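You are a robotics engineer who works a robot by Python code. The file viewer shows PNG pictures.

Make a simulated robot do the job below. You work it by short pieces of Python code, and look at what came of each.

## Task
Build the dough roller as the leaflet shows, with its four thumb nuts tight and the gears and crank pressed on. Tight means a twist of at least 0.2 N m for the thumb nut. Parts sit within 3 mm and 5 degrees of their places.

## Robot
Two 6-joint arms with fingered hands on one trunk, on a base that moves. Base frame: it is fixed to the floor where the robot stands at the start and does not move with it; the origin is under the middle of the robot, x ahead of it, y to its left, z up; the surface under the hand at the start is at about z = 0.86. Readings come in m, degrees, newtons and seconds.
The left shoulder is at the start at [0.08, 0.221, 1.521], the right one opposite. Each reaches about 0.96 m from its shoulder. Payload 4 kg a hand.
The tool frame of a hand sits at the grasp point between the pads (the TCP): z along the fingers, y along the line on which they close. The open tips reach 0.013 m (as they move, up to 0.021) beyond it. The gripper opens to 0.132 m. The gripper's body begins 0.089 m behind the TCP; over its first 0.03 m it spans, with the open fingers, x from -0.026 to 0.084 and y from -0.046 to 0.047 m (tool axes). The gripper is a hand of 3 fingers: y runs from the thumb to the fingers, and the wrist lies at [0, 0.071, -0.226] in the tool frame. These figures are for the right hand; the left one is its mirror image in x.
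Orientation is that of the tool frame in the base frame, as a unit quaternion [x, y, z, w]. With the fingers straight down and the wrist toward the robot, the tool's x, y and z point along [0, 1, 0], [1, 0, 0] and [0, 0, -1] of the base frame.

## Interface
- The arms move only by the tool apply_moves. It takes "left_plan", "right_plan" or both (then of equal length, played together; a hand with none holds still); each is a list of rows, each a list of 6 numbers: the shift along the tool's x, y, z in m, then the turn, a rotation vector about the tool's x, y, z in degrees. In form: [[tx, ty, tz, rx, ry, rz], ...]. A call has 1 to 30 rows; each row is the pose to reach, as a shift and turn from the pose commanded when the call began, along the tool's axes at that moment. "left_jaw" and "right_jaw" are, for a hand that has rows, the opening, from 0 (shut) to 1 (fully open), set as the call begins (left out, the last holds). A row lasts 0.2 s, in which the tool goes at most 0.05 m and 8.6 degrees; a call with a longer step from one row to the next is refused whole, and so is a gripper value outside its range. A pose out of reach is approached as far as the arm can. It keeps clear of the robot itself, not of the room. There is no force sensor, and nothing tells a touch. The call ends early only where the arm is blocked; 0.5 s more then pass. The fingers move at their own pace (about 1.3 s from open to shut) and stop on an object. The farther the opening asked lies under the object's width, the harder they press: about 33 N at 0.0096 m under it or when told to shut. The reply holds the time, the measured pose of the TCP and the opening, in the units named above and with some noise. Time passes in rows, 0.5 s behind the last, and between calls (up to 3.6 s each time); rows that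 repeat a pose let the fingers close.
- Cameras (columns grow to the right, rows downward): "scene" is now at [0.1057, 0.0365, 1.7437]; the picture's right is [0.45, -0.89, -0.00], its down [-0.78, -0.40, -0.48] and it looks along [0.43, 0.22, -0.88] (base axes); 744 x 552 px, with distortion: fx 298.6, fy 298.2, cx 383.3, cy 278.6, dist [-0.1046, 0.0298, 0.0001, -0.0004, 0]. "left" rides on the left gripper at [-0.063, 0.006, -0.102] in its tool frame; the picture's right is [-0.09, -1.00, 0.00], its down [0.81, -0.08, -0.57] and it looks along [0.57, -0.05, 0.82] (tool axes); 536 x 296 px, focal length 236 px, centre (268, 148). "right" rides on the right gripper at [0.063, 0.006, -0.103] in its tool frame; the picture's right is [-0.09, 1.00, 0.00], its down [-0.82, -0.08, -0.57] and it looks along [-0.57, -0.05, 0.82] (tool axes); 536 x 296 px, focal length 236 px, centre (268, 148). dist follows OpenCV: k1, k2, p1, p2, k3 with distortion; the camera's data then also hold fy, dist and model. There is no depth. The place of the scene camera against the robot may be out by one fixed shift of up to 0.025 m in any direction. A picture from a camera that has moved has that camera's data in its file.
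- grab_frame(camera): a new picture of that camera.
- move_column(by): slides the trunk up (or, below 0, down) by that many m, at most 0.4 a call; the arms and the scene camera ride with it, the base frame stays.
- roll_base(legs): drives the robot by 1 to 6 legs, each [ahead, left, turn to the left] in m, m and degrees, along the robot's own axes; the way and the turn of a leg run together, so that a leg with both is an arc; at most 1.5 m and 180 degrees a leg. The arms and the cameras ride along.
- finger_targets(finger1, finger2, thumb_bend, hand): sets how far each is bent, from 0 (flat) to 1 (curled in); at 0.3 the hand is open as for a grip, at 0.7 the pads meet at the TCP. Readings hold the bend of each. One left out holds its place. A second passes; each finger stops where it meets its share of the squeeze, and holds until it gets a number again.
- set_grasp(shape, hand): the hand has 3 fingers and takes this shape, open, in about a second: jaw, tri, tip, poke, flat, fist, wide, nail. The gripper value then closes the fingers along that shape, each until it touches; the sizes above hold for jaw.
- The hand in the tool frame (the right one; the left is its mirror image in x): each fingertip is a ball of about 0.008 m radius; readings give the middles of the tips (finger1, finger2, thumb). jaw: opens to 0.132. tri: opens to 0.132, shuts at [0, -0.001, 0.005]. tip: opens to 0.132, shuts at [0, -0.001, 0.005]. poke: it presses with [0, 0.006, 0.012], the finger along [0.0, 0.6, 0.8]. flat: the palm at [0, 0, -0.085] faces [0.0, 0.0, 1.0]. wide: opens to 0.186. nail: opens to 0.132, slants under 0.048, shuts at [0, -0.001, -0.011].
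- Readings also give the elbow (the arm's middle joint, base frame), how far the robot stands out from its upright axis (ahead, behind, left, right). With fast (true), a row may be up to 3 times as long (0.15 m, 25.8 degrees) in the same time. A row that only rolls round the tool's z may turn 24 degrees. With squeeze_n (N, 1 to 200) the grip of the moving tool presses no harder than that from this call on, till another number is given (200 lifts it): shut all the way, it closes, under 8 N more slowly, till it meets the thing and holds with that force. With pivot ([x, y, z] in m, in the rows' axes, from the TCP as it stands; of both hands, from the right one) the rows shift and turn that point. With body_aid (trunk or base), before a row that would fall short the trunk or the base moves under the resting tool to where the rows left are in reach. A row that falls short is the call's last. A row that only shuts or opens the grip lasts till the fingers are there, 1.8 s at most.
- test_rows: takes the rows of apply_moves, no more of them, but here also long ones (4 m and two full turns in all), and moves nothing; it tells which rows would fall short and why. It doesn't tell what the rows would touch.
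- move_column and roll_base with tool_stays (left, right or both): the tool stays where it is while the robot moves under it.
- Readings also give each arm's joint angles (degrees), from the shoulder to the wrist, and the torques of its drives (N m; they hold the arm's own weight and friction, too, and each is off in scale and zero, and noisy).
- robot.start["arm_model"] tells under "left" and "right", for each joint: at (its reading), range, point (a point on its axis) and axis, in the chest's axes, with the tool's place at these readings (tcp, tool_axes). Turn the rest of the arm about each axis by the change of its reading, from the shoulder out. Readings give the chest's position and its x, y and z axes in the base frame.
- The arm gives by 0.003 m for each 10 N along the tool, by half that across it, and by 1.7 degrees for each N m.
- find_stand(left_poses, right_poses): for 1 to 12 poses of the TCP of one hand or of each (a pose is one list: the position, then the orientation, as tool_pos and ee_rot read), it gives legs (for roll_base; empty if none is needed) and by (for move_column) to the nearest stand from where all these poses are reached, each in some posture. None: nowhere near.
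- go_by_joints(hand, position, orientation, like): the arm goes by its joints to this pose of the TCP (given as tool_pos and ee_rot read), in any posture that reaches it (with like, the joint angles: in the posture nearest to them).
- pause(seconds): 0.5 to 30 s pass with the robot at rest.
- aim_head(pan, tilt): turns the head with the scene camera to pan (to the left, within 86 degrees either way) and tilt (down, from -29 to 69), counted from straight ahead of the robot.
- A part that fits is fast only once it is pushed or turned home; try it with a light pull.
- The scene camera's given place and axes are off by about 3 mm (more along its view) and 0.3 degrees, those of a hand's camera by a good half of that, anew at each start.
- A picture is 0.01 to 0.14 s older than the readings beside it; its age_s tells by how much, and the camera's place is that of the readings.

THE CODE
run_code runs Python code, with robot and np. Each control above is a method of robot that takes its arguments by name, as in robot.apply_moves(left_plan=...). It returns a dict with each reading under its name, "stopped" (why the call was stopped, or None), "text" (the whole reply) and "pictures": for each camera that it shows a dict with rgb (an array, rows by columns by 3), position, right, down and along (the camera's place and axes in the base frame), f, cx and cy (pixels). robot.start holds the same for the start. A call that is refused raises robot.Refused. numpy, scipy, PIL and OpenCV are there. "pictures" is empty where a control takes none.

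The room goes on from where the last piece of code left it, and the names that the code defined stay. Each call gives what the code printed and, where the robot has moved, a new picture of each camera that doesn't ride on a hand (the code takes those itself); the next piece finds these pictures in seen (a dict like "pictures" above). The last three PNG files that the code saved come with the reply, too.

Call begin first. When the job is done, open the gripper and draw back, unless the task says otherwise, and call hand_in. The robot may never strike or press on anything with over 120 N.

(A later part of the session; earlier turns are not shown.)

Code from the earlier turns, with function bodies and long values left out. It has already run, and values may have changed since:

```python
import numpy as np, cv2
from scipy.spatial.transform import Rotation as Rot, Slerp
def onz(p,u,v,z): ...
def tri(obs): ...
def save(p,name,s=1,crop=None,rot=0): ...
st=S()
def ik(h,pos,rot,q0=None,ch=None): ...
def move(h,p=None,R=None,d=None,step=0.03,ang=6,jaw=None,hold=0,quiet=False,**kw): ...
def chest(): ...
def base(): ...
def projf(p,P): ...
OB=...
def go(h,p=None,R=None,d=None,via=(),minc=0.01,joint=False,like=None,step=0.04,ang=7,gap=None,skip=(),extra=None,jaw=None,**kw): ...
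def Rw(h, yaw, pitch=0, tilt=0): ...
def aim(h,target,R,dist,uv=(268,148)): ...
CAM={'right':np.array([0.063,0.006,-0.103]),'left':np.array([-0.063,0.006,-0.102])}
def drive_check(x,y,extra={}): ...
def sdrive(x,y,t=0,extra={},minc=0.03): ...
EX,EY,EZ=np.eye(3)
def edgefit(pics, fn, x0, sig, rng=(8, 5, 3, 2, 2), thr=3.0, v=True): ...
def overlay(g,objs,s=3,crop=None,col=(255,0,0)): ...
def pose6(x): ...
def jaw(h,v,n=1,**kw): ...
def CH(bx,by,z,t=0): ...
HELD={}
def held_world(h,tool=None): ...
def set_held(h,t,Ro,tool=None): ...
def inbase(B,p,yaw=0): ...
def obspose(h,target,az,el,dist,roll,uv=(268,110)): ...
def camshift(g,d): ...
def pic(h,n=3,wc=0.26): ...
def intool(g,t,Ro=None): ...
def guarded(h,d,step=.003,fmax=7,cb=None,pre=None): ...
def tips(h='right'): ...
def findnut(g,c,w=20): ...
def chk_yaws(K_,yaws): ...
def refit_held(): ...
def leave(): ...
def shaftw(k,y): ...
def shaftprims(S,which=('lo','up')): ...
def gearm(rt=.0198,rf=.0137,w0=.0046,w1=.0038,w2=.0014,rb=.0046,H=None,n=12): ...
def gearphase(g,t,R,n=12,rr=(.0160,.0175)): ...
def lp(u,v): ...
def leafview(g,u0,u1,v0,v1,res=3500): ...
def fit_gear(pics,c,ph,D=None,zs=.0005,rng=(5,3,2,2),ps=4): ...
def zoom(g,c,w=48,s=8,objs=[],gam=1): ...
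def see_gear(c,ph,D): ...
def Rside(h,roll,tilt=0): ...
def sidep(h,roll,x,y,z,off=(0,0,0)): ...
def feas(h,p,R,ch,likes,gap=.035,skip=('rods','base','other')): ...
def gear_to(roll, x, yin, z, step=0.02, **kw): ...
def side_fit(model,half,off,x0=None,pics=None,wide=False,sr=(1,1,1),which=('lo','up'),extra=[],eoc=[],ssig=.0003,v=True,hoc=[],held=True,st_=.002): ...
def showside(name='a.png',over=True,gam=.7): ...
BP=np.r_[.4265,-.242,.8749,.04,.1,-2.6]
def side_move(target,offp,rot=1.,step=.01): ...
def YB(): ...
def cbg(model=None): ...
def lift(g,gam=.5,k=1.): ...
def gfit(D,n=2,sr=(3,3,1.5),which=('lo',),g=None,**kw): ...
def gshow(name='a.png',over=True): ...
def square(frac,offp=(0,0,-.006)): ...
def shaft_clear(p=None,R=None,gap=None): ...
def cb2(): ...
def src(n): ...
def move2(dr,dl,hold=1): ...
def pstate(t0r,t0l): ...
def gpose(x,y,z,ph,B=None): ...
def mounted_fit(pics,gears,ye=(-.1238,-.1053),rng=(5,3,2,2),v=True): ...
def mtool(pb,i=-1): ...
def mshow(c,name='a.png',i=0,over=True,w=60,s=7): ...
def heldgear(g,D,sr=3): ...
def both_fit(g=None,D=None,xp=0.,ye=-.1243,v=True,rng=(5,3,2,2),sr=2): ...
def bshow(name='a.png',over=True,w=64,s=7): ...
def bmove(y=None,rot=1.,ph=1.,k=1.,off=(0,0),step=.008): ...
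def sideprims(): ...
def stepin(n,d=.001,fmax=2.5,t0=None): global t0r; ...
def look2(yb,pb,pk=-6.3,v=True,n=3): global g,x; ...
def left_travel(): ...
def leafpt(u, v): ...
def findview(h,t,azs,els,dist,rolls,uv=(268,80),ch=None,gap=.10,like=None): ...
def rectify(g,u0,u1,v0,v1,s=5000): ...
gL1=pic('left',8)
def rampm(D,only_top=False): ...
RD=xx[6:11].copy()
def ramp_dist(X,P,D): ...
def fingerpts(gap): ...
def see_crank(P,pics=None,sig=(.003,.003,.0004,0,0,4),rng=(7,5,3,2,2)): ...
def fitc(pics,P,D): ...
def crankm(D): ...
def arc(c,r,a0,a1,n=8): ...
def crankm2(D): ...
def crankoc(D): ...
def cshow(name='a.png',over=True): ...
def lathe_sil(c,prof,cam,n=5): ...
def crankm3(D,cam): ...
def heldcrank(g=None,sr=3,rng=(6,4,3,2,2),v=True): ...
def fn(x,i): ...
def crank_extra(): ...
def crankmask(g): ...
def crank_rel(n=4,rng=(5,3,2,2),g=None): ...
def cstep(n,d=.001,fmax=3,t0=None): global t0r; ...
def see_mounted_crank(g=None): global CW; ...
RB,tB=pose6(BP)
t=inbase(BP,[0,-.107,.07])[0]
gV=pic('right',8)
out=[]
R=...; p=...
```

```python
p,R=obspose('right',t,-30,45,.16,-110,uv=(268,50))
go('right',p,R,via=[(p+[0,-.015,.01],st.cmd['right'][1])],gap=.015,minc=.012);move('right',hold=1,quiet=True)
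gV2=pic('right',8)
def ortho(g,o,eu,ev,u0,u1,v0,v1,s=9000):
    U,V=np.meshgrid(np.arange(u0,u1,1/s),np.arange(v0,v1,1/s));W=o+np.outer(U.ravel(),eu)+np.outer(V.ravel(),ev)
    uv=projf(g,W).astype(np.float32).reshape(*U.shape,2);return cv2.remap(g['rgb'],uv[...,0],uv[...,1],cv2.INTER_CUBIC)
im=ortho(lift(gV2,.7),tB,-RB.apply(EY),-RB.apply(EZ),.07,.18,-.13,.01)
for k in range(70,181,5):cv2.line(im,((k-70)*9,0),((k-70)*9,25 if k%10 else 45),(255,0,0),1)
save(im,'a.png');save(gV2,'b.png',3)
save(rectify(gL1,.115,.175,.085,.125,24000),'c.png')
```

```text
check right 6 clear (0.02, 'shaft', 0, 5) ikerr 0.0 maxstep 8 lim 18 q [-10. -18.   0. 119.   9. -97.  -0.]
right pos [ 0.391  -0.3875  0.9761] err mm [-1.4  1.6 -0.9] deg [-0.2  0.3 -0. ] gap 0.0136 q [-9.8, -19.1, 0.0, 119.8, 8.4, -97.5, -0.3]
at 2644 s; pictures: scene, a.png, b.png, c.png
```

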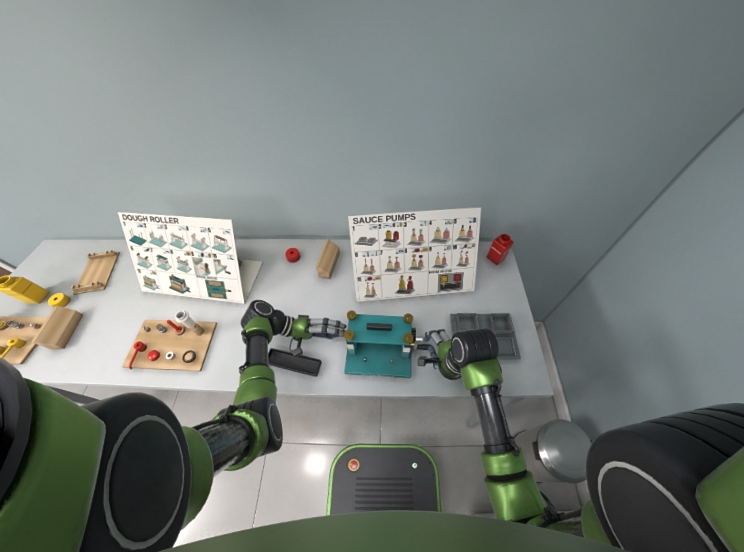

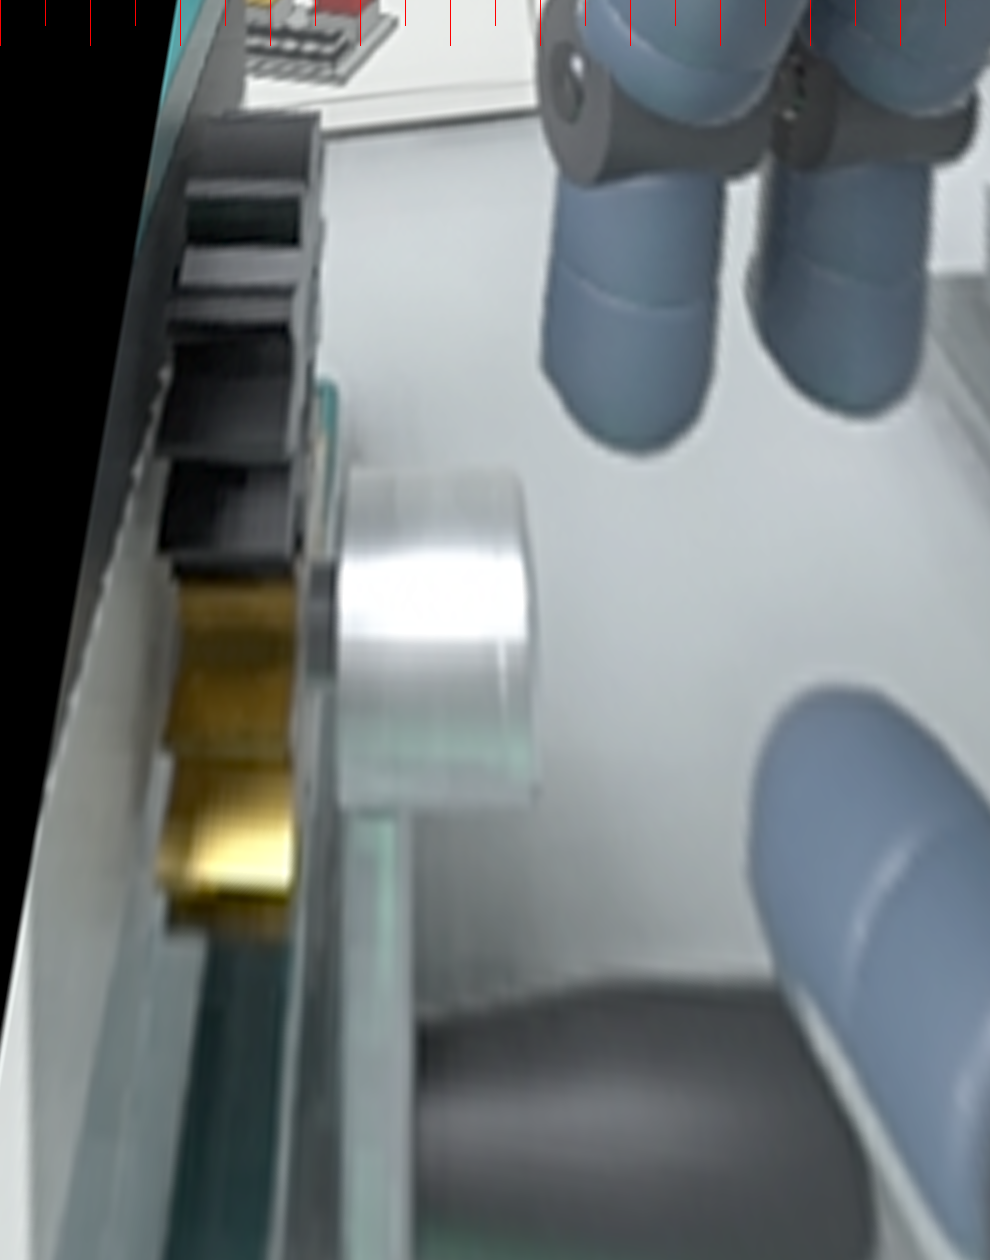

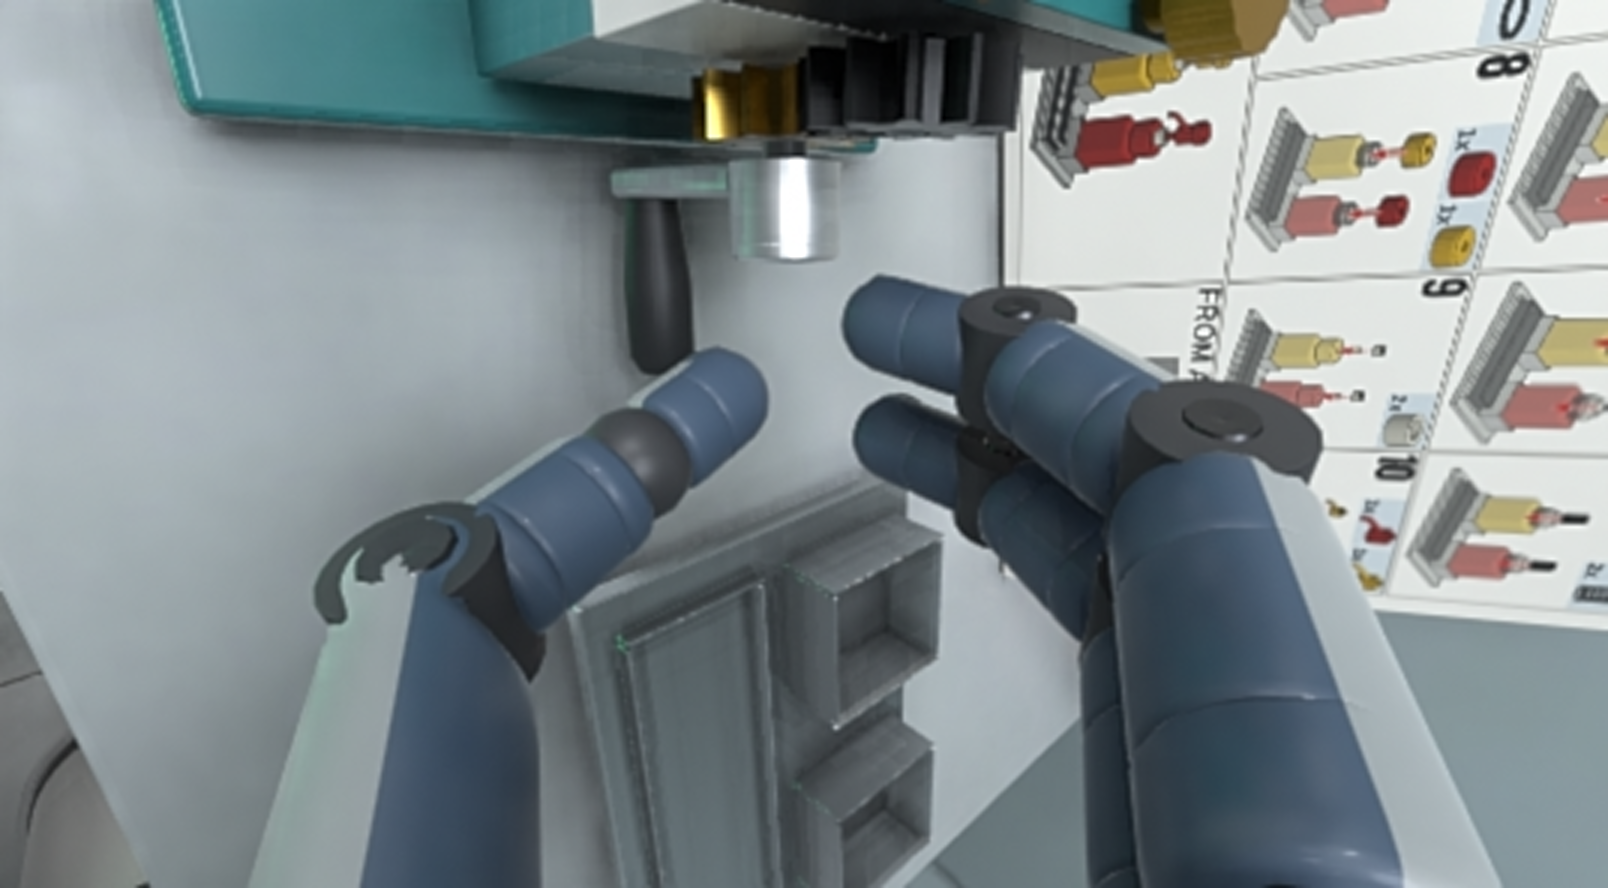

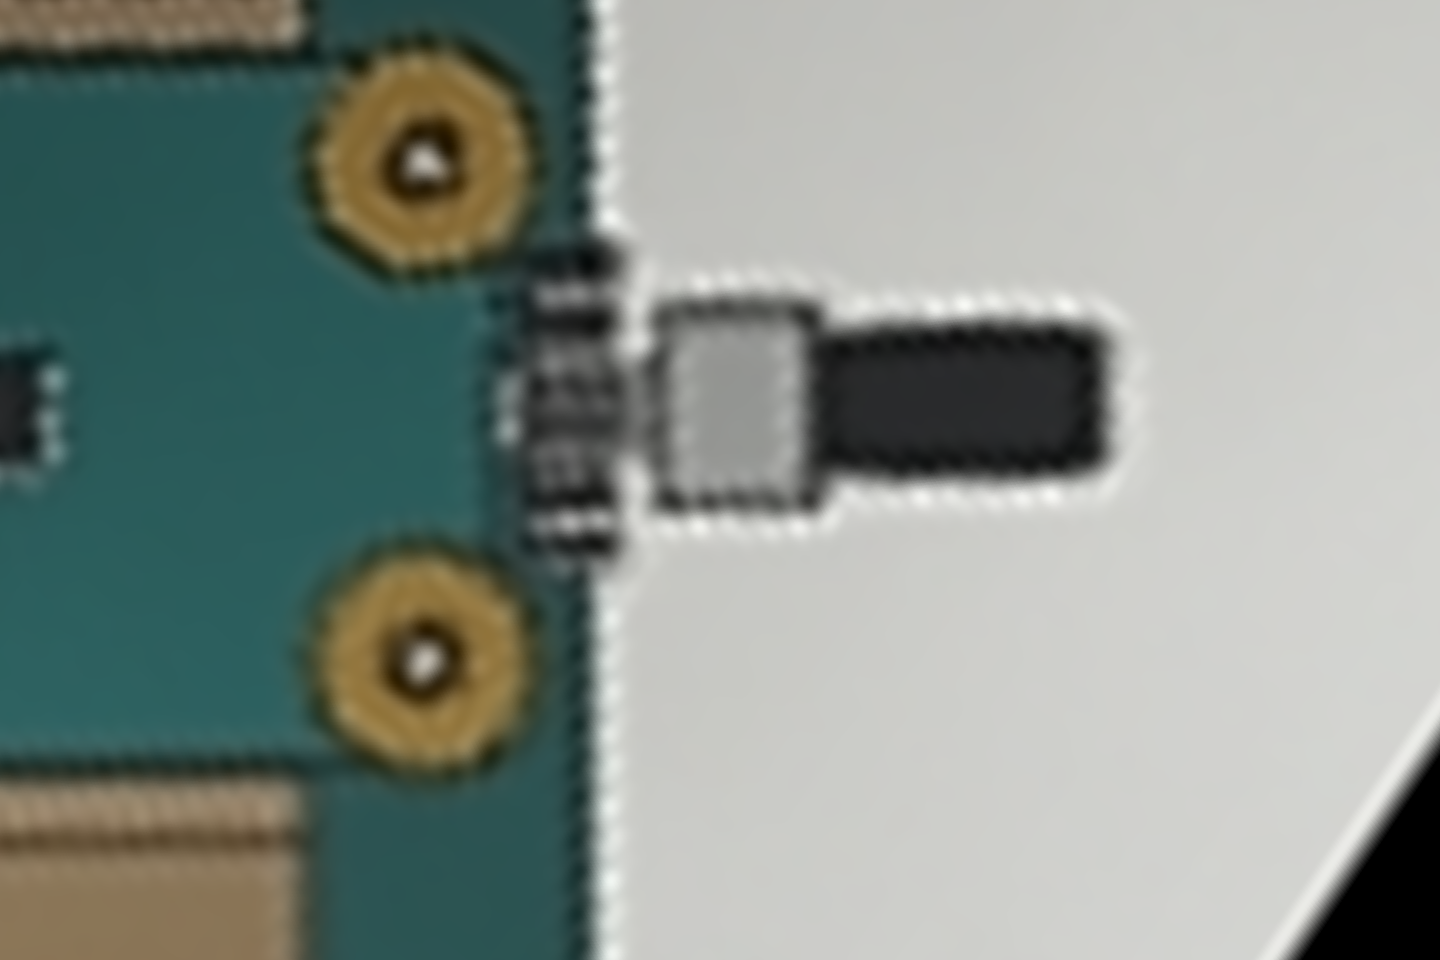

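```python
go('right',d=[0.01,-.03,.08],gap=.015)
move('left',d=YB()*.035,step=.012,hold=0,quiet=True)
go('left',d=[0,.02,.07]);left_travel()
t=inbase(BP,[-.052,0,.008])[0]
o=findview('right',t,(10,30,50),(40,55),.20,(-110,-90,-60),uv=(268,70),gap=.1)
```

```text
check right 3 clear (0.035, 'shaft', 0, 0) ikerr 0.0 maxstep 5 lim 2 q [  -3.  -15.    0.  130.   10. -113.   -5.]
right pos [ 0.4023 -0.4184  1.0561] err mm [-0.1  0.7 -0.9] deg [-0.   0.2  0. ] gap 0.0136 q [-2.8, -15.4, 0.0, 130.5, 9.5, -112.7, -4.8]
check left 2 clear (0.041, 'rods', 9, 0) ikerr 0.0 maxstep 7 lim 10 q [  25.   10.    0.   75.   47. -105. -116.]
left pos [ 0.4322 -0.0783  1.0325] err mm [ 0.2 -0.1 -0.5] deg [ 0.  -0.2 -0.1] gap 0.0053 q [25.5, 9.7, 0.0, 76.4, 46.7, -105.5, -115.7]
check left 4 clear (0.074, 'rods', 18, 0) ikerr 0.0 maxstep 8 lim 8 q [  34.    3.    0.  107.   53. -107.  -84.]
left pos [ 0.457  -0.0242  1.1698] err mm [-0.5  0.2 -0.2] deg [-0.1  0.1  0. ] gap 0.0053 q [34.7, 2.4, 0.0, 108.4, 53.2, -107.6, -83.9]
(-0.01, 30, 40, -60, (27, [7, -17, 0, 90, 44, -88, -51], (-0.01, 'rods', 10)))
(-0.011, 30, 55, -60, (15, [1, -14, 0, 97, 38, -100, -31], (-0.011, 'rods', 2)))
(-0.011, 50, 40, -60, (13, [7, -2, 0, 77, 37, -102, -66], (-0.011, 'rods', 2)))
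(-0.012, 10, 55, -90, (14, [-11, -15, 0, 107, 24, -100, -22], (-0.012, 'rods', 12)))
(-0.013, 30, 40, -110, (19, [-11, -10, 0, 105, 9, -96, -60], (-0.013, 'rods', 13)))
(-0.013, 30, 40, -90, (21, [-2, -13, 0, 100, 23, -93, -56], (-0.013, 'rods', 13)))
(-0.013, 30, 55, -90, (5, [-7, -5, 0, 98, 19, -110, -44], (-0.013, 'rods', 4)))
(-0.013, 50, 40, -110, (15, [-9, -1, 0, 96, 8, -99, -81], (-0.013, 'rods', 4)))
at 2649 s; pictures: scene
```

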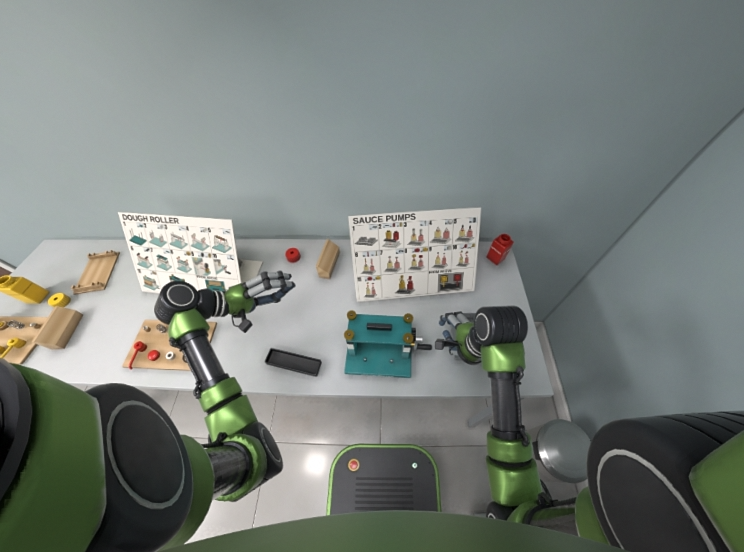

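```python
open('h51.py','w').write('''
def ramp_goal(side,dz=0.,dx=0.,B=None):
    RB,tB=pose6(BP if B is None else B);R=RB*Rot.from_euler('z',-90*side,degrees=True)
    return tB+RB.apply([side*(RX+dx),0,dz]),R
def endgrip(h,t,R,phi,upper,G=(0,.024,.039)):
    f=np.radians(phi);z=np.array([0,-np.sin(f),-np.cos(f)]);cs=np.array([0,-np.cos(f),np.sin(f)])*(1 if upper else -1);x=cs*(1 if h=='right' else -1)
    Rt_=R*Rot.from_matrix(np.c_[x,np.cross(z,x),z]);return t+R.apply(G)-Rt_.apply([0,0,.004]),Rt_
''');exec(open('h51.py').read());RX=.043
print(src('handpts'));print(src('CH'))
LK=[[0,20,0,70,a,b,c] for a,b,c in((35,-70,110),(35,-70,0),(35,-70,-110),(-30,-60,-120),(-30,-60,120))]
for side in(-1,1):
  for h in('left','right'):
    for upper in(1,0):
      for phi in(20,30,40):
        best=None
        for bx in(-.2,-.12,-.04,.04):
          for by in((-.28,) if h=='left' else(-.28,-.1,.05)):
            p,R=endgrip(h,*ramp_goal(side),phi,upper)
            f=feas(h,p,R,CH(bx,by,1.529),LK[:4],gap=.14,skip=('other','base'))
            if f and f[1][1]>-15 and (best is None or min(f[0],25)+min(f[2][0],.02)*1e3>best[0]):best=(min(f[0],25)+min(f[2][0],.02)*1e3,bx,by,f)
        print(side,h,'upper' if upper else 'lower',phi,best and best[1:])
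```

```text
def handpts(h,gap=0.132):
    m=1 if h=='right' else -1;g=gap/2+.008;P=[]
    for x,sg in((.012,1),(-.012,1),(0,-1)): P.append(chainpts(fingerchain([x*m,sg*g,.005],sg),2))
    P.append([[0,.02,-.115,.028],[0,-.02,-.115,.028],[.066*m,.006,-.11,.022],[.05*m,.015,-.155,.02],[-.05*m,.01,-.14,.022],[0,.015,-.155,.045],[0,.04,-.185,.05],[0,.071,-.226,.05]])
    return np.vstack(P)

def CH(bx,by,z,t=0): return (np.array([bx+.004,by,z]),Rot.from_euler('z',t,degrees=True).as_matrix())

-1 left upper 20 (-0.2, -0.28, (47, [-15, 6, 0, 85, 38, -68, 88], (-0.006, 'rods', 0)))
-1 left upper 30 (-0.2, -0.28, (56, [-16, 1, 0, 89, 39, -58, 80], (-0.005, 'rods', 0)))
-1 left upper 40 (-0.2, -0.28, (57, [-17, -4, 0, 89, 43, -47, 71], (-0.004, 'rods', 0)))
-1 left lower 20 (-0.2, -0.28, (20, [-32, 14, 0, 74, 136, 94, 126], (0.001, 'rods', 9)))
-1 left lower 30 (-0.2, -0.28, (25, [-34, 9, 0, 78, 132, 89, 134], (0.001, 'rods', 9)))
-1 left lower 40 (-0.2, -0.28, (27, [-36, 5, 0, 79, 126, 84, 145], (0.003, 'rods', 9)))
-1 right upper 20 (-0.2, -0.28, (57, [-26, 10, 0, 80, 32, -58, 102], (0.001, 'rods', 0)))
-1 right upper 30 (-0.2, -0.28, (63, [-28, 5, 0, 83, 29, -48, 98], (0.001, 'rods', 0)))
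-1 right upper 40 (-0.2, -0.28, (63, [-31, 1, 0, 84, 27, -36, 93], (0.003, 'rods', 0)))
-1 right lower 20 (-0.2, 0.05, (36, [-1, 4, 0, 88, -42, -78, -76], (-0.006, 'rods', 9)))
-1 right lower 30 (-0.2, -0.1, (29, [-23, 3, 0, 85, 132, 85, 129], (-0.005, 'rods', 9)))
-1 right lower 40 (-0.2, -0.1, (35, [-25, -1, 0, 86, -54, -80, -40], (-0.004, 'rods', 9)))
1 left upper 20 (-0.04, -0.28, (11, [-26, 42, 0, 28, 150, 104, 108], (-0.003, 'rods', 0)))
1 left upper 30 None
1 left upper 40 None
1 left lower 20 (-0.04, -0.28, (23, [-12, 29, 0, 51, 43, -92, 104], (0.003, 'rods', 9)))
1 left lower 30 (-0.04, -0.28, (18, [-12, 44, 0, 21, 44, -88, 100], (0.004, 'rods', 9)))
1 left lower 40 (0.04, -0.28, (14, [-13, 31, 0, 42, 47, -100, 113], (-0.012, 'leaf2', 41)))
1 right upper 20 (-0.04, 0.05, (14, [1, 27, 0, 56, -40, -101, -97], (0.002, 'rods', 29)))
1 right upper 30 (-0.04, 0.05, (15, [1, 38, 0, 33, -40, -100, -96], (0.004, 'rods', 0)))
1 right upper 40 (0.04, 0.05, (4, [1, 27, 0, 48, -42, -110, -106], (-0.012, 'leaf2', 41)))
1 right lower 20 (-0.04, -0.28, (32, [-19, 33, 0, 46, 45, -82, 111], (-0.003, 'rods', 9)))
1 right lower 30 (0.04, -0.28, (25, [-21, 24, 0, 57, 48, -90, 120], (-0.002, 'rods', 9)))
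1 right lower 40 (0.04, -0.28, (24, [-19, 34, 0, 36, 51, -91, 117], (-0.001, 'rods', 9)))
at 2649 s; pictures: none, as the robot has not moved
```

```python
b=base();RR=obspose('right',[0,0,0],30,0,.2,-90)[1]
def right_travel(**k):
    b=base();go('right',[b[0]+.5,b[1]-.24,1.17],RR,**k)
right_travel()
R2P=np.array([.765,-.018,.86,0,0,180.])
print(OB['leaf2'][0],OB['leaf2'][2].as_matrix().round(2),OB['wall'][:2])
for bx in(.08,.15,.2):
  for by in(-.28,-.2):
    for phi in(15,25,35):
        p,R=endgrip('left',*pose6(R2P)[::-1],phi,1)
        print(bx,by,phi,feas('left',p,R,CH(bx,by,1.529),LK[:4],gap=.16,skip=('other','ramp2')))
print(drive_check(.15,-.28))
```

```text
check right 10 clear (0.085, 'rods', 0, 0) ikerr 0.0 maxstep 10 lim 5 q [  35.    2.    0.  108.   53. -107.  -84.]
right pos [ 0.4583 -0.504   1.1698] err mm [ 0.8  0.5 -0.2] deg [-0.   0.4  0.1] gap 0.0136 q [35.5, 1.6, 0.0, 109.3, 53.2, -107.5, -84.1]
[ 0.6835 -0.363   0.997 ] [[ 0.1  -0.49  0.86]
 [-0.99 -0.04  0.09]
 [-0.01 -0.87 -0.5 ]] (array([1.045, 0.5  , 1.25 ]), array([0.155, 2.5  , 1.25 ]))
0.08 -0.28 15 (5, [-4, 27, 0, 53, 159, 42, 10], (-0.016, 'leaf2', 41))
0.08 -0.28 25 (21, [-8, 29, 0, 48, 143, 43, 19], (-0.047, 'leaf2', 41))
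0.08 -0.28 35 (34, [-12, 33, 0, 37, 126, 44, 30], (-0.056, 'leaf2', 41))
0.08 -0.2 15 (12, [-13, 30, 0, 49, 151, 44, 22], (-0.016, 'leaf2', 41))
0.08 -0.2 25 (27, [-17, 34, 0, 39, 136, 46, 31], (-0.047, 'leaf2', 41))
0.08 -0.2 35 (10, [-20, 46, 0, 12, 115, 44, 50], (-0.056, 'leaf2', 41))
0.15 -0.28 15 (3, [-5, 14, 0, 73, 160, 49, 7], (-0.016, 'leaf2', 41))
0.15 -0.28 25 (17, [-10, 15, 0, 69, 146, 50, 15], (-0.047, 'leaf2', 41))
0.15 -0.28 35 (31, [-14, 17, 0, 63, 132, 52, 22], (-0.056, 'leaf2', 41))
0.15 -0.2 15 (10, [-15, 16, 0, 70, 153, 52, 19], (-0.016, 'leaf2', 41))
0.15 -0.2 25 (23, [-19, 19, 0, 64, 141, 54, 25], (-0.047, 'leaf2', 41))
0.15 -0.2 35 (35, [-23, 22, 0, 55, 129, 57, 31], (-0.056, 'leaf2', 41))
0.2 -0.28 15 (3, [-6, 6, 0, 84, 161, 51, 7], (-0.016, 'leaf2', 41))
0.2 -0.28 25 (17, [-11, 7, 0, 80, 147, 53, 14], (-0.047, 'leaf2', 41))
0.2 -0.28 35 (30, [-15, 9, 0, 74, 134, 55, 20], (-0.056, 'leaf2', 41))
0.2 -0.2 15 (10, [-16, 8, 0, 81, 153, 55, 20], (-0.016, 'leaf2', 41))
0.2 -0.2 25 (22, [-21, 10, 0, 76, 141, 58, 25], (-0.047, 'leaf2', 41))
0.2 -0.2 35 (33, [-25, 14, 0, 68, 130, 61, 29], (-0.056, 'leaf2', 41))
(0.106, 'leaf2', 18, 'right')
at 2652 s; pictures: scene
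```

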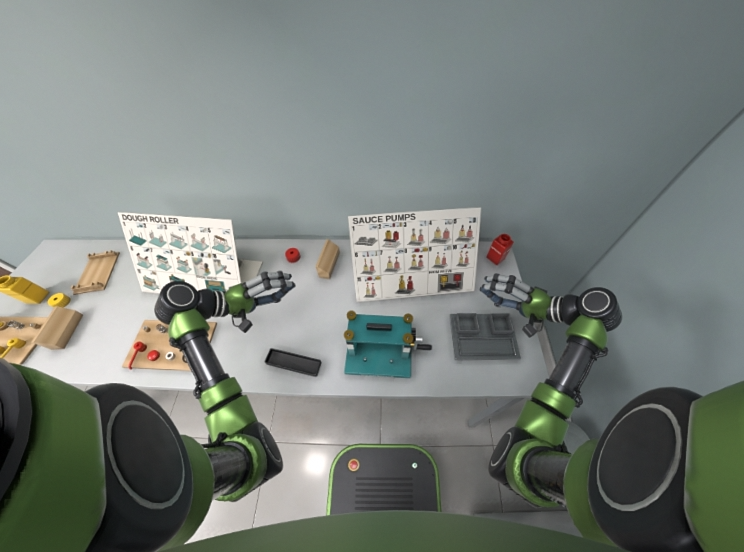

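```python
b=base();pt=np.array([b[0]+.52,b[1]+.25,1.09]);R0_=Rw('left',15)
q,e=ik('left',pt,R0_,[13,-3,0,130,41,-105,106]);print(q.round(0),e)
go('left',pt,R0_,joint=True,like=q,jaw=.75,gap=.1)
sdrive(.11,-.275)
tr=np.array([.755,-.042,.90]);PR=[]
for yaw,t_,dist,uv in((5,tr,.23,(268,90)),(50,tr,.22,(268,80))):
    p,R=aim('left',t_,Rw('left',yaw,0),dist,uv)
    f=feas('left',p,R,chest(),[st.r['left_joint angles']],gap=.1,skip=());print(yaw,p.round(3),f)
    if f and f[2][0]>.02 and f[0]>3:
        go('left',p,R,gap=.1,minc=.02);move('left',hold=1,quiet=True);PR.append(pic('left',5))
save(np.vstack([g_['rgb'] for g_ in PR]),'a.png',2)
```

```text
[  13.   13.    0.  108.   44. -112.  112.] 1.6676395431140503e-12
check left 27 clear (0.091, 'rods', 18, 25) ikerr 0.0 maxstep 8 lim 3 q [  13.   13.    0.  108.   44. -112.  112.]
left pos [ 0.4781 -0.014   1.0884] err mm [ 0.6  0.5 -1.6] deg [ 0.2 -0.   0.1] gap 0.0988 q [12.7, 12.6, 0.0, 108.8, 43.8, -112.4, 112.5]
drive clear (0.079, 'leaf2', 18, 'left')
base [ 0.1147 -0.2769  0.    ]
5 [ 0.775 -0.039  1.012] (16, [9, 33, 0, 65, 40, -98, 92], (0.028, 'wall', 29))
check left 4 clear (0.028, 'wall', 29, 3) ikerr 0.0 maxstep 13 lim 6 q [  9.  33.   0.  65.  40. -98.  92.]
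left pos [ 0.7711 -0.0386  1.0118] err mm [-3.7  0.1 -0.6] deg [0.3 0.2 0.2] gap 0.0988 q [9.1, 32.1, 0.0, 65.9, 40.3, -98.5, 92.3]
50 [ 0.76  -0.035  1.006] (40, [8, 22, 0, 80, 29, -75, 132], (0.058, 'ramp2', 18))
check left 7 clear (0.032, 'wall', 29, 0) ikerr 0.0 maxstep 6 lim 21 q [  8.  22.   0.  80.  29. -75. 132.]
left pos [ 0.7582 -0.0358  1.0069] err mm [-1.7 -0.4  0.9] deg [-0.1 -0.   0. ] gap 0.0988 q [7.9, 21.1, 0.0, 82.1, 29.6, -75.6, 132.0]
at 2665 s; pictures: scene, a.png
```

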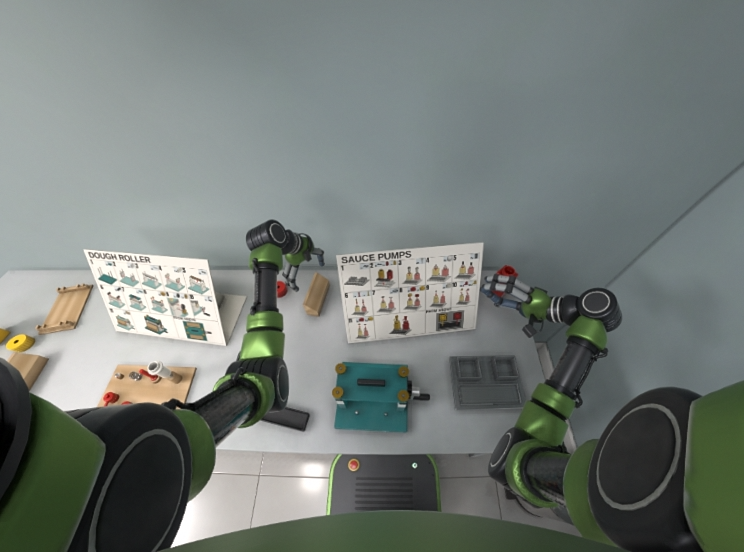

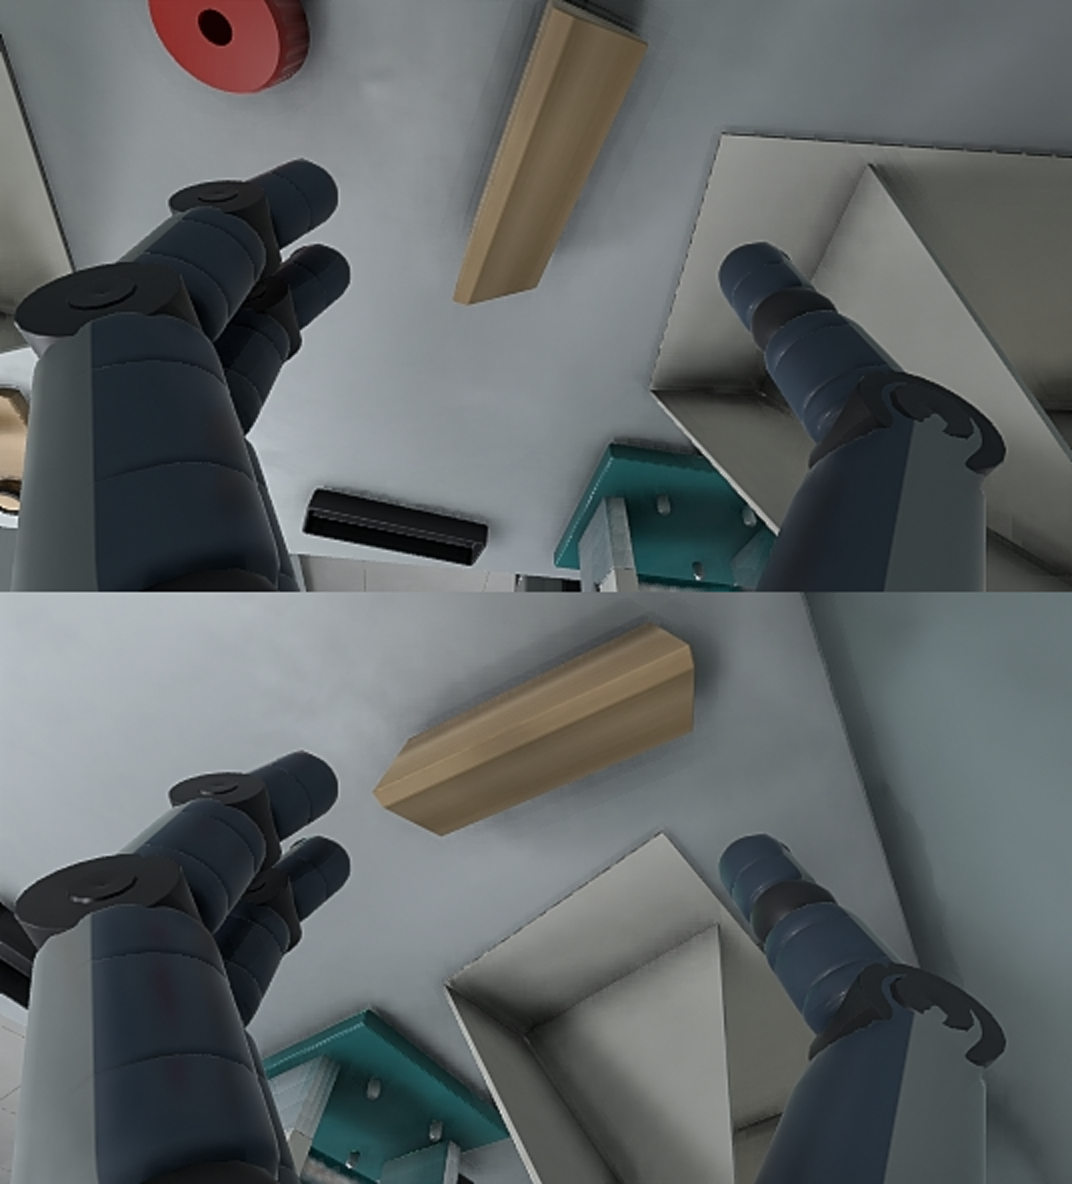

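```python
A=tri([(PR[0],226.5,150.5),(PR[1],186.5,100)]);Bq=tri([(PR[0],275,.5),(PR[1],345,26.5)]);print(A,Bq)
a=A[0];e_=Bq[0];d=e_-a
x0=np.r_[(a+e_)[:2]/2,.86,0,0,np.degrees(np.arctan2(-d[1],-d[0])),RD]
def fn(x,i): return camshift(PR[i],x[11+6*i:17+6*i]),[(rampm(x[6:11]),*pose6(x[:6]),[])]
xx=edgefit(PR,fn,np.r_[x0,np.zeros(12)],np.r_[.003,.003,.0003,0,0,2,.001,.002,.001,.003,.001,np.tile([.0006]*3+[.1]*3,2)],rng=(6,4,3,2,2))
print(xx[:11].round(4),(st.fit['sd'][:11]*1e3).round(1))
save(np.vstack([overlay(*fn(xx,i),4,(150,0,400,160)) for i in (0,1)]),'a.png')
R2P=xx[:6].copy()
print(onz(PR[0],361,66,.862),onz(PR[0],325,195,.862),onz(PR[0],535,78,.862))
```

```text
(array([ 0.6954, -0.0127,  0.9299]), [0.0005, 0.0005]) (array([ 0.8242, -0.0346,  0.9311]), [0.0008, 0.0008])
fit n 266 median px 0.06 inl 0.97
[  0.7589  -0.0235   0.86     0.       0.     169.7767   0.1312   0.0438   0.068    0.0336   0.0078] [ 0.6  0.5  0.3  0.   0.  97.3  0.5  0.3  0.6  0.9  0.1]
[ 0.7807 -0.1373  0.862 ] [ 0.5882 -0.1626  0.862 ] [ 0.8039 -0.3274  0.862 ]
at 2665 s; pictures: a.png
```

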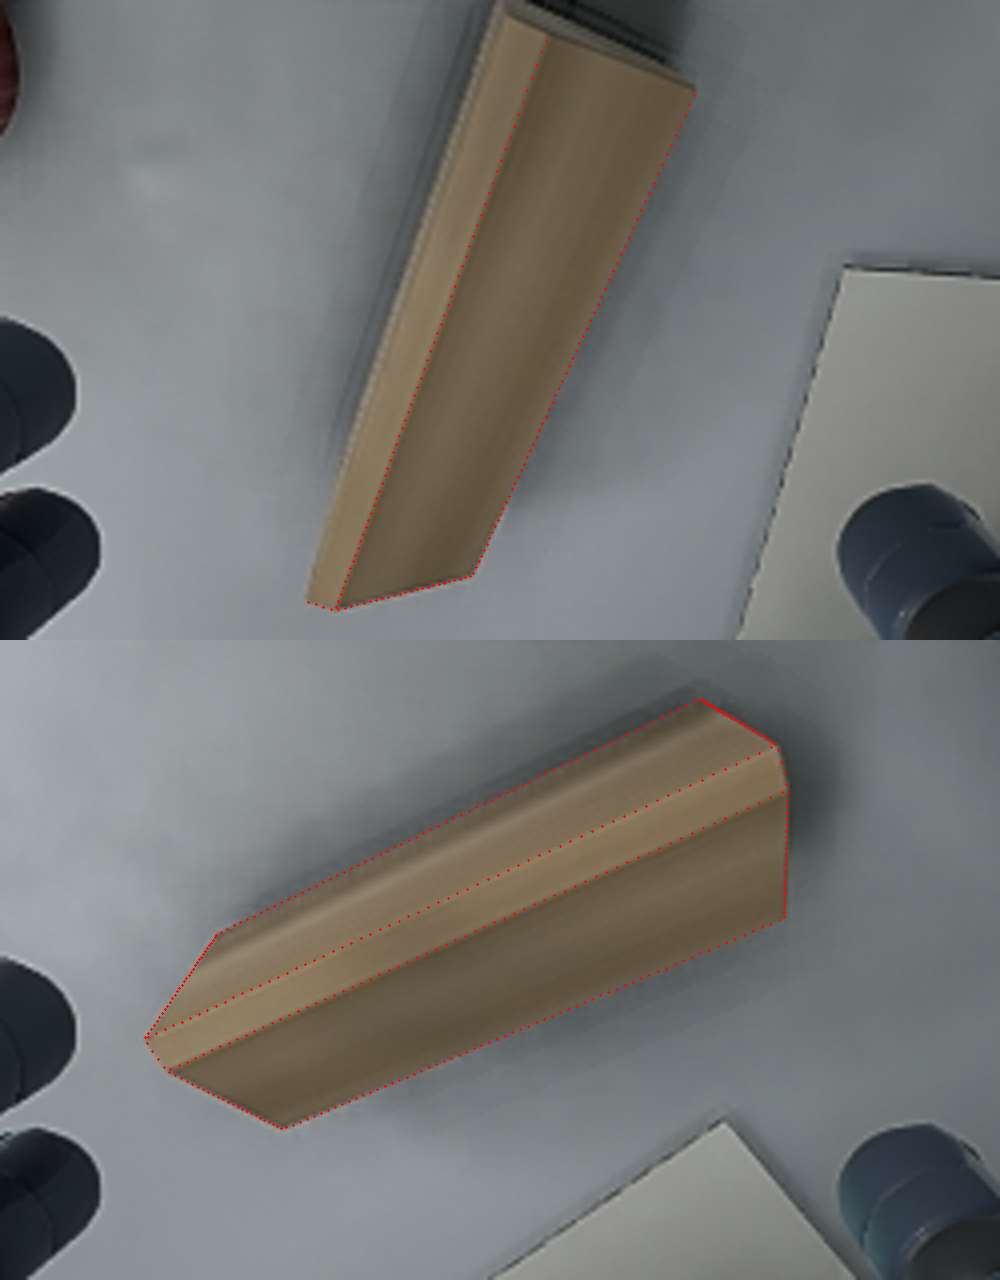

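```python
RD=np.array([.1311,.044,.068,.0338,.0079])
open('h52.py','w').write('''
def see_ramp(h,P,pics=None,sig=(.003,.003,.0004,0,0,3),rng=(8,5,3,2,2)):
    pics=pics or [pic(h,3)];pr=rampm(RD)
    x=edgefit(pics,lambda x,i:(pics[i],[(pr,*pose6(x),[])]),P,sig,rng=rng,v=False);g=pics[-1];st.g=g
    print('ramp',x.round(4),'sd',(st.fit['sd']*[1e3,1e3,1e3,1,1,1]).round(1),'inl %.2f n %d'%(np.mean(np.abs(st.fit['r'])<.7),len(st.fit['r'])))
    return x
def widthgrip(h,P,flip,z=.022):
    R,t=pose6(P);y=np.array([0,1.,0])*flip;Rt_=R*Rot.from_matrix(np.c_[np.cross(y,[0,0,-1]),y,[0,0,-1]])
    return t+R.apply([0,RD[1]/2,z])-Rt_.apply([0,-.0005,.005]),Rt_
def ramp_ob(P):
    R,t=pose6(P);return (t+R.apply([0,RD[1]/2,RD[2]/2]),np.array([RD[0]/2,RD[1]/2,RD[2]/2]),R)
def ramp_extra(h):
    t,R=HELD[h];P=np.array([[x,y,z,.012] for x in(-.056,-.028,0,.028,.056) for y,z in((.01,.01),(.034,.01),(.008,.058),(.033,.028))])
    return np.c_[t+R.apply(P[:,:3]),P[:,3]]
def fshow(name='a.png',i=-1,s=3,over=True,gam=.8):
    g,objs=st.fit['fn'](st.fit['x'],i%len(st.fit['pics']));save(overlay(lift(g,gam),objs if over else [],s),name)
def heldramp(h,g=None,sr=3,rng=(8,5,3,2,2)):
    g=g or pic(h,3);st.g=g;t0,R0=held_world(h,g['tool']);pr=rampm(RD);c=np.array([0,.022,.03])
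    def fn(x,i):
        R=R0*Rot.from_rotvec(np.radians(x[3:]));return g,[(pr,R,t0+R0.apply(c)+x[:3]-R.apply(c),[])]
    x=edgefit([g],fn,np.zeros(6),[.002,.002,.002,sr,sr,sr],rng=rng,v=False);o=fn(x,0)[1][0];HELD[h]=intool(g,o[2],o[1])
    print('held ramp shift',(x*[1e3,1e3,1e3,1,1,1]).round(1),'inl %.2f n %d'%(np.mean(np.abs(st.fit['r'])<.7),len(st.fit['r'])),'gap',st.r[h+'_finger_gap']);return x
''');exec(open('h52.py').read())
OB['ramp2']=ramp_ob(R2P)
p,R=widthgrip('left',R2P,-1);print(R.apply(EY),feas('left',p,R,chest(),[st.r['left_joint angles']],gap=.072,skip=('ramp2','table')))
go('left',p+[0,0,.085],R,via=[(p+[0,0,.115],R)],jaw=.56,gap=.08);move('left',hold=1,quiet=True)
R2P=see_ramp('left',R2P);fshow()
p,R=widthgrip('left',R2P,-1);print((p-st.g['tool'][0])*1e3)
```

```text
[0.1775 0.9841 0.    ] (23, [8, 42, 0, 26, 38, -84, 62], (0.045, 'rcap', 12))
check left 10 clear (0.038, 'ramp2', 18, 9) ikerr 0.0 maxstep 7 lim 10 q [   8.   34.    0.   55.   39. -101.   75.]
left pos [ 0.7526 -0.0442  0.973 ] err mm [-2.6  0.5  1. ] deg [-0.1 -0.2 -0.2] gap 0.0739 q [8.5, 32.1, 0.0, 58.9, 38.8, -102.5, 75.9]
ramp [  0.7583  -0.0233   0.8599   0.       0.     169.7437] sd [0.3 0.1 0.3 0.  0.  0.1] inl 1.00 n 99
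[  0.983   -0.1284 -85.536 ]
at 2668 s; pictures: scene, a.png
```

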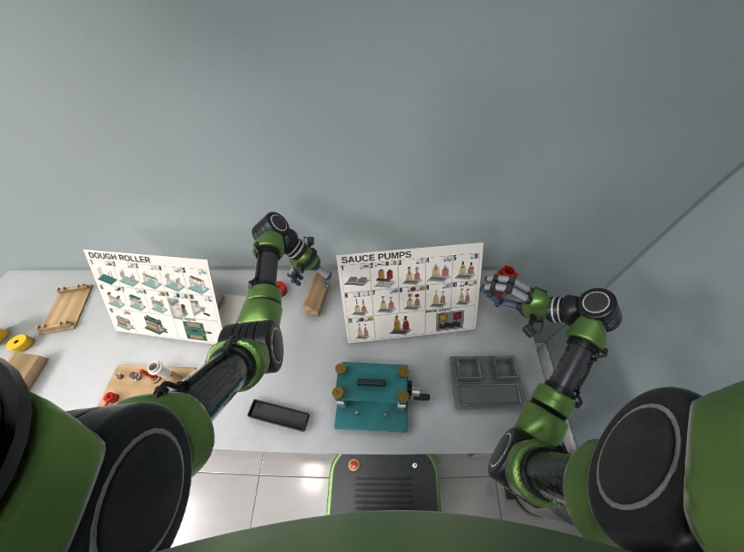

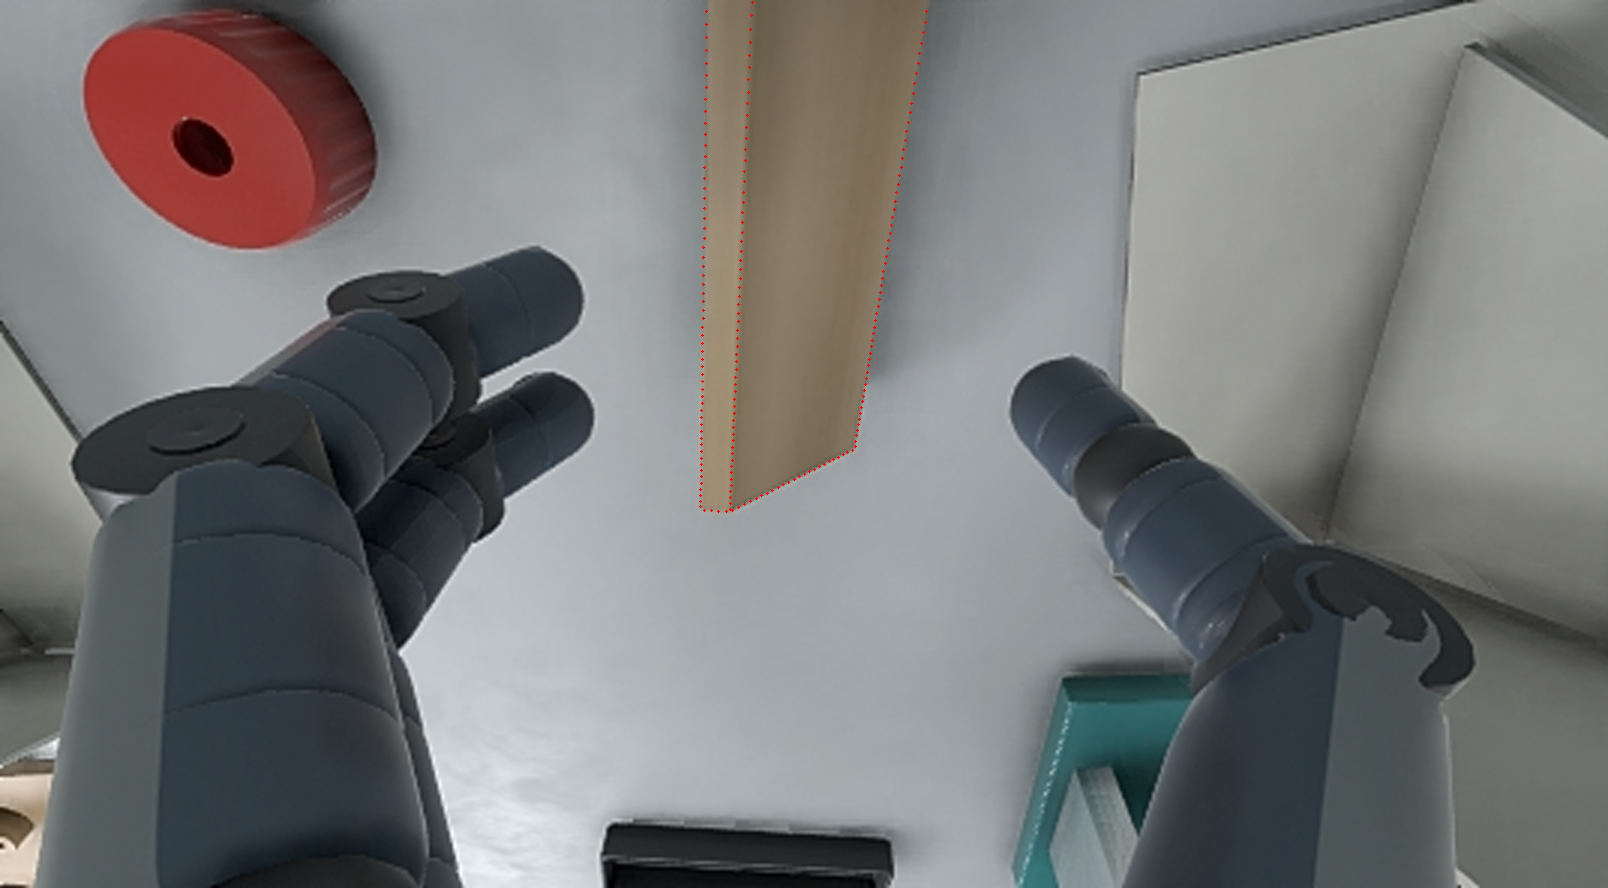

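```python
move('left',p+[.001,0,.02],R,step=.02,hold=0,quiet=True)
print(guarded('left',[0,0,-.02],step=.007,fmax=5))
R2P=see_ramp('left',R2P);set_held('left',*pose6(R2P)[::-1],st.g['tool'])
jaw('left',.2,n=4,squeeze_n=20);print(tips('left'))
heldramp('left')
move('left',d=[0,0,.03],step=.008,hold=1);heldramp('left');fshow()
```

```text
6.7 mm  F [-0. -0. -0.] lag -0.0 gap 0.0739 
   13.3 mm  F [ 0.1  0.6 -0.6] lag -0.4 gap 0.0739 
   20.0 mm  F [ 0.8 -0.2 -1.1] lag -0.6 gap 0.0739 
(np.float64(0.02), False)
ramp [  0.7567  -0.0237   0.8599   0.       0.     169.5866] sd [0.4 0.1 0.1 0.  0.  0.1] inl 0.93 n 90
[[-12.0, 28.4, 5.5], [12.4, 27.9, 5.2], [-0.8, -27.7, 2.7]]
held ramp shift [ 0.2  0.9  0.7  0.7  0.1 -0. ] inl 0.99 n 76 gap 0.0402
left pos [ 0.7546 -0.0438  0.9181] err mm [-0.8  0.6  1.2] deg [-0.2 -0.2 -0. ] gap 0.0402 q [8.5, 34.8, 0.0, 45.2, 37.8, -93.7, 69.1]
held ramp shift [ 0.2 -0.  -0.1 -0.  -0.2  0. ] inl 0.99 n 75 gap 0.0402
at 2675 s; pictures: scene, a.png
```

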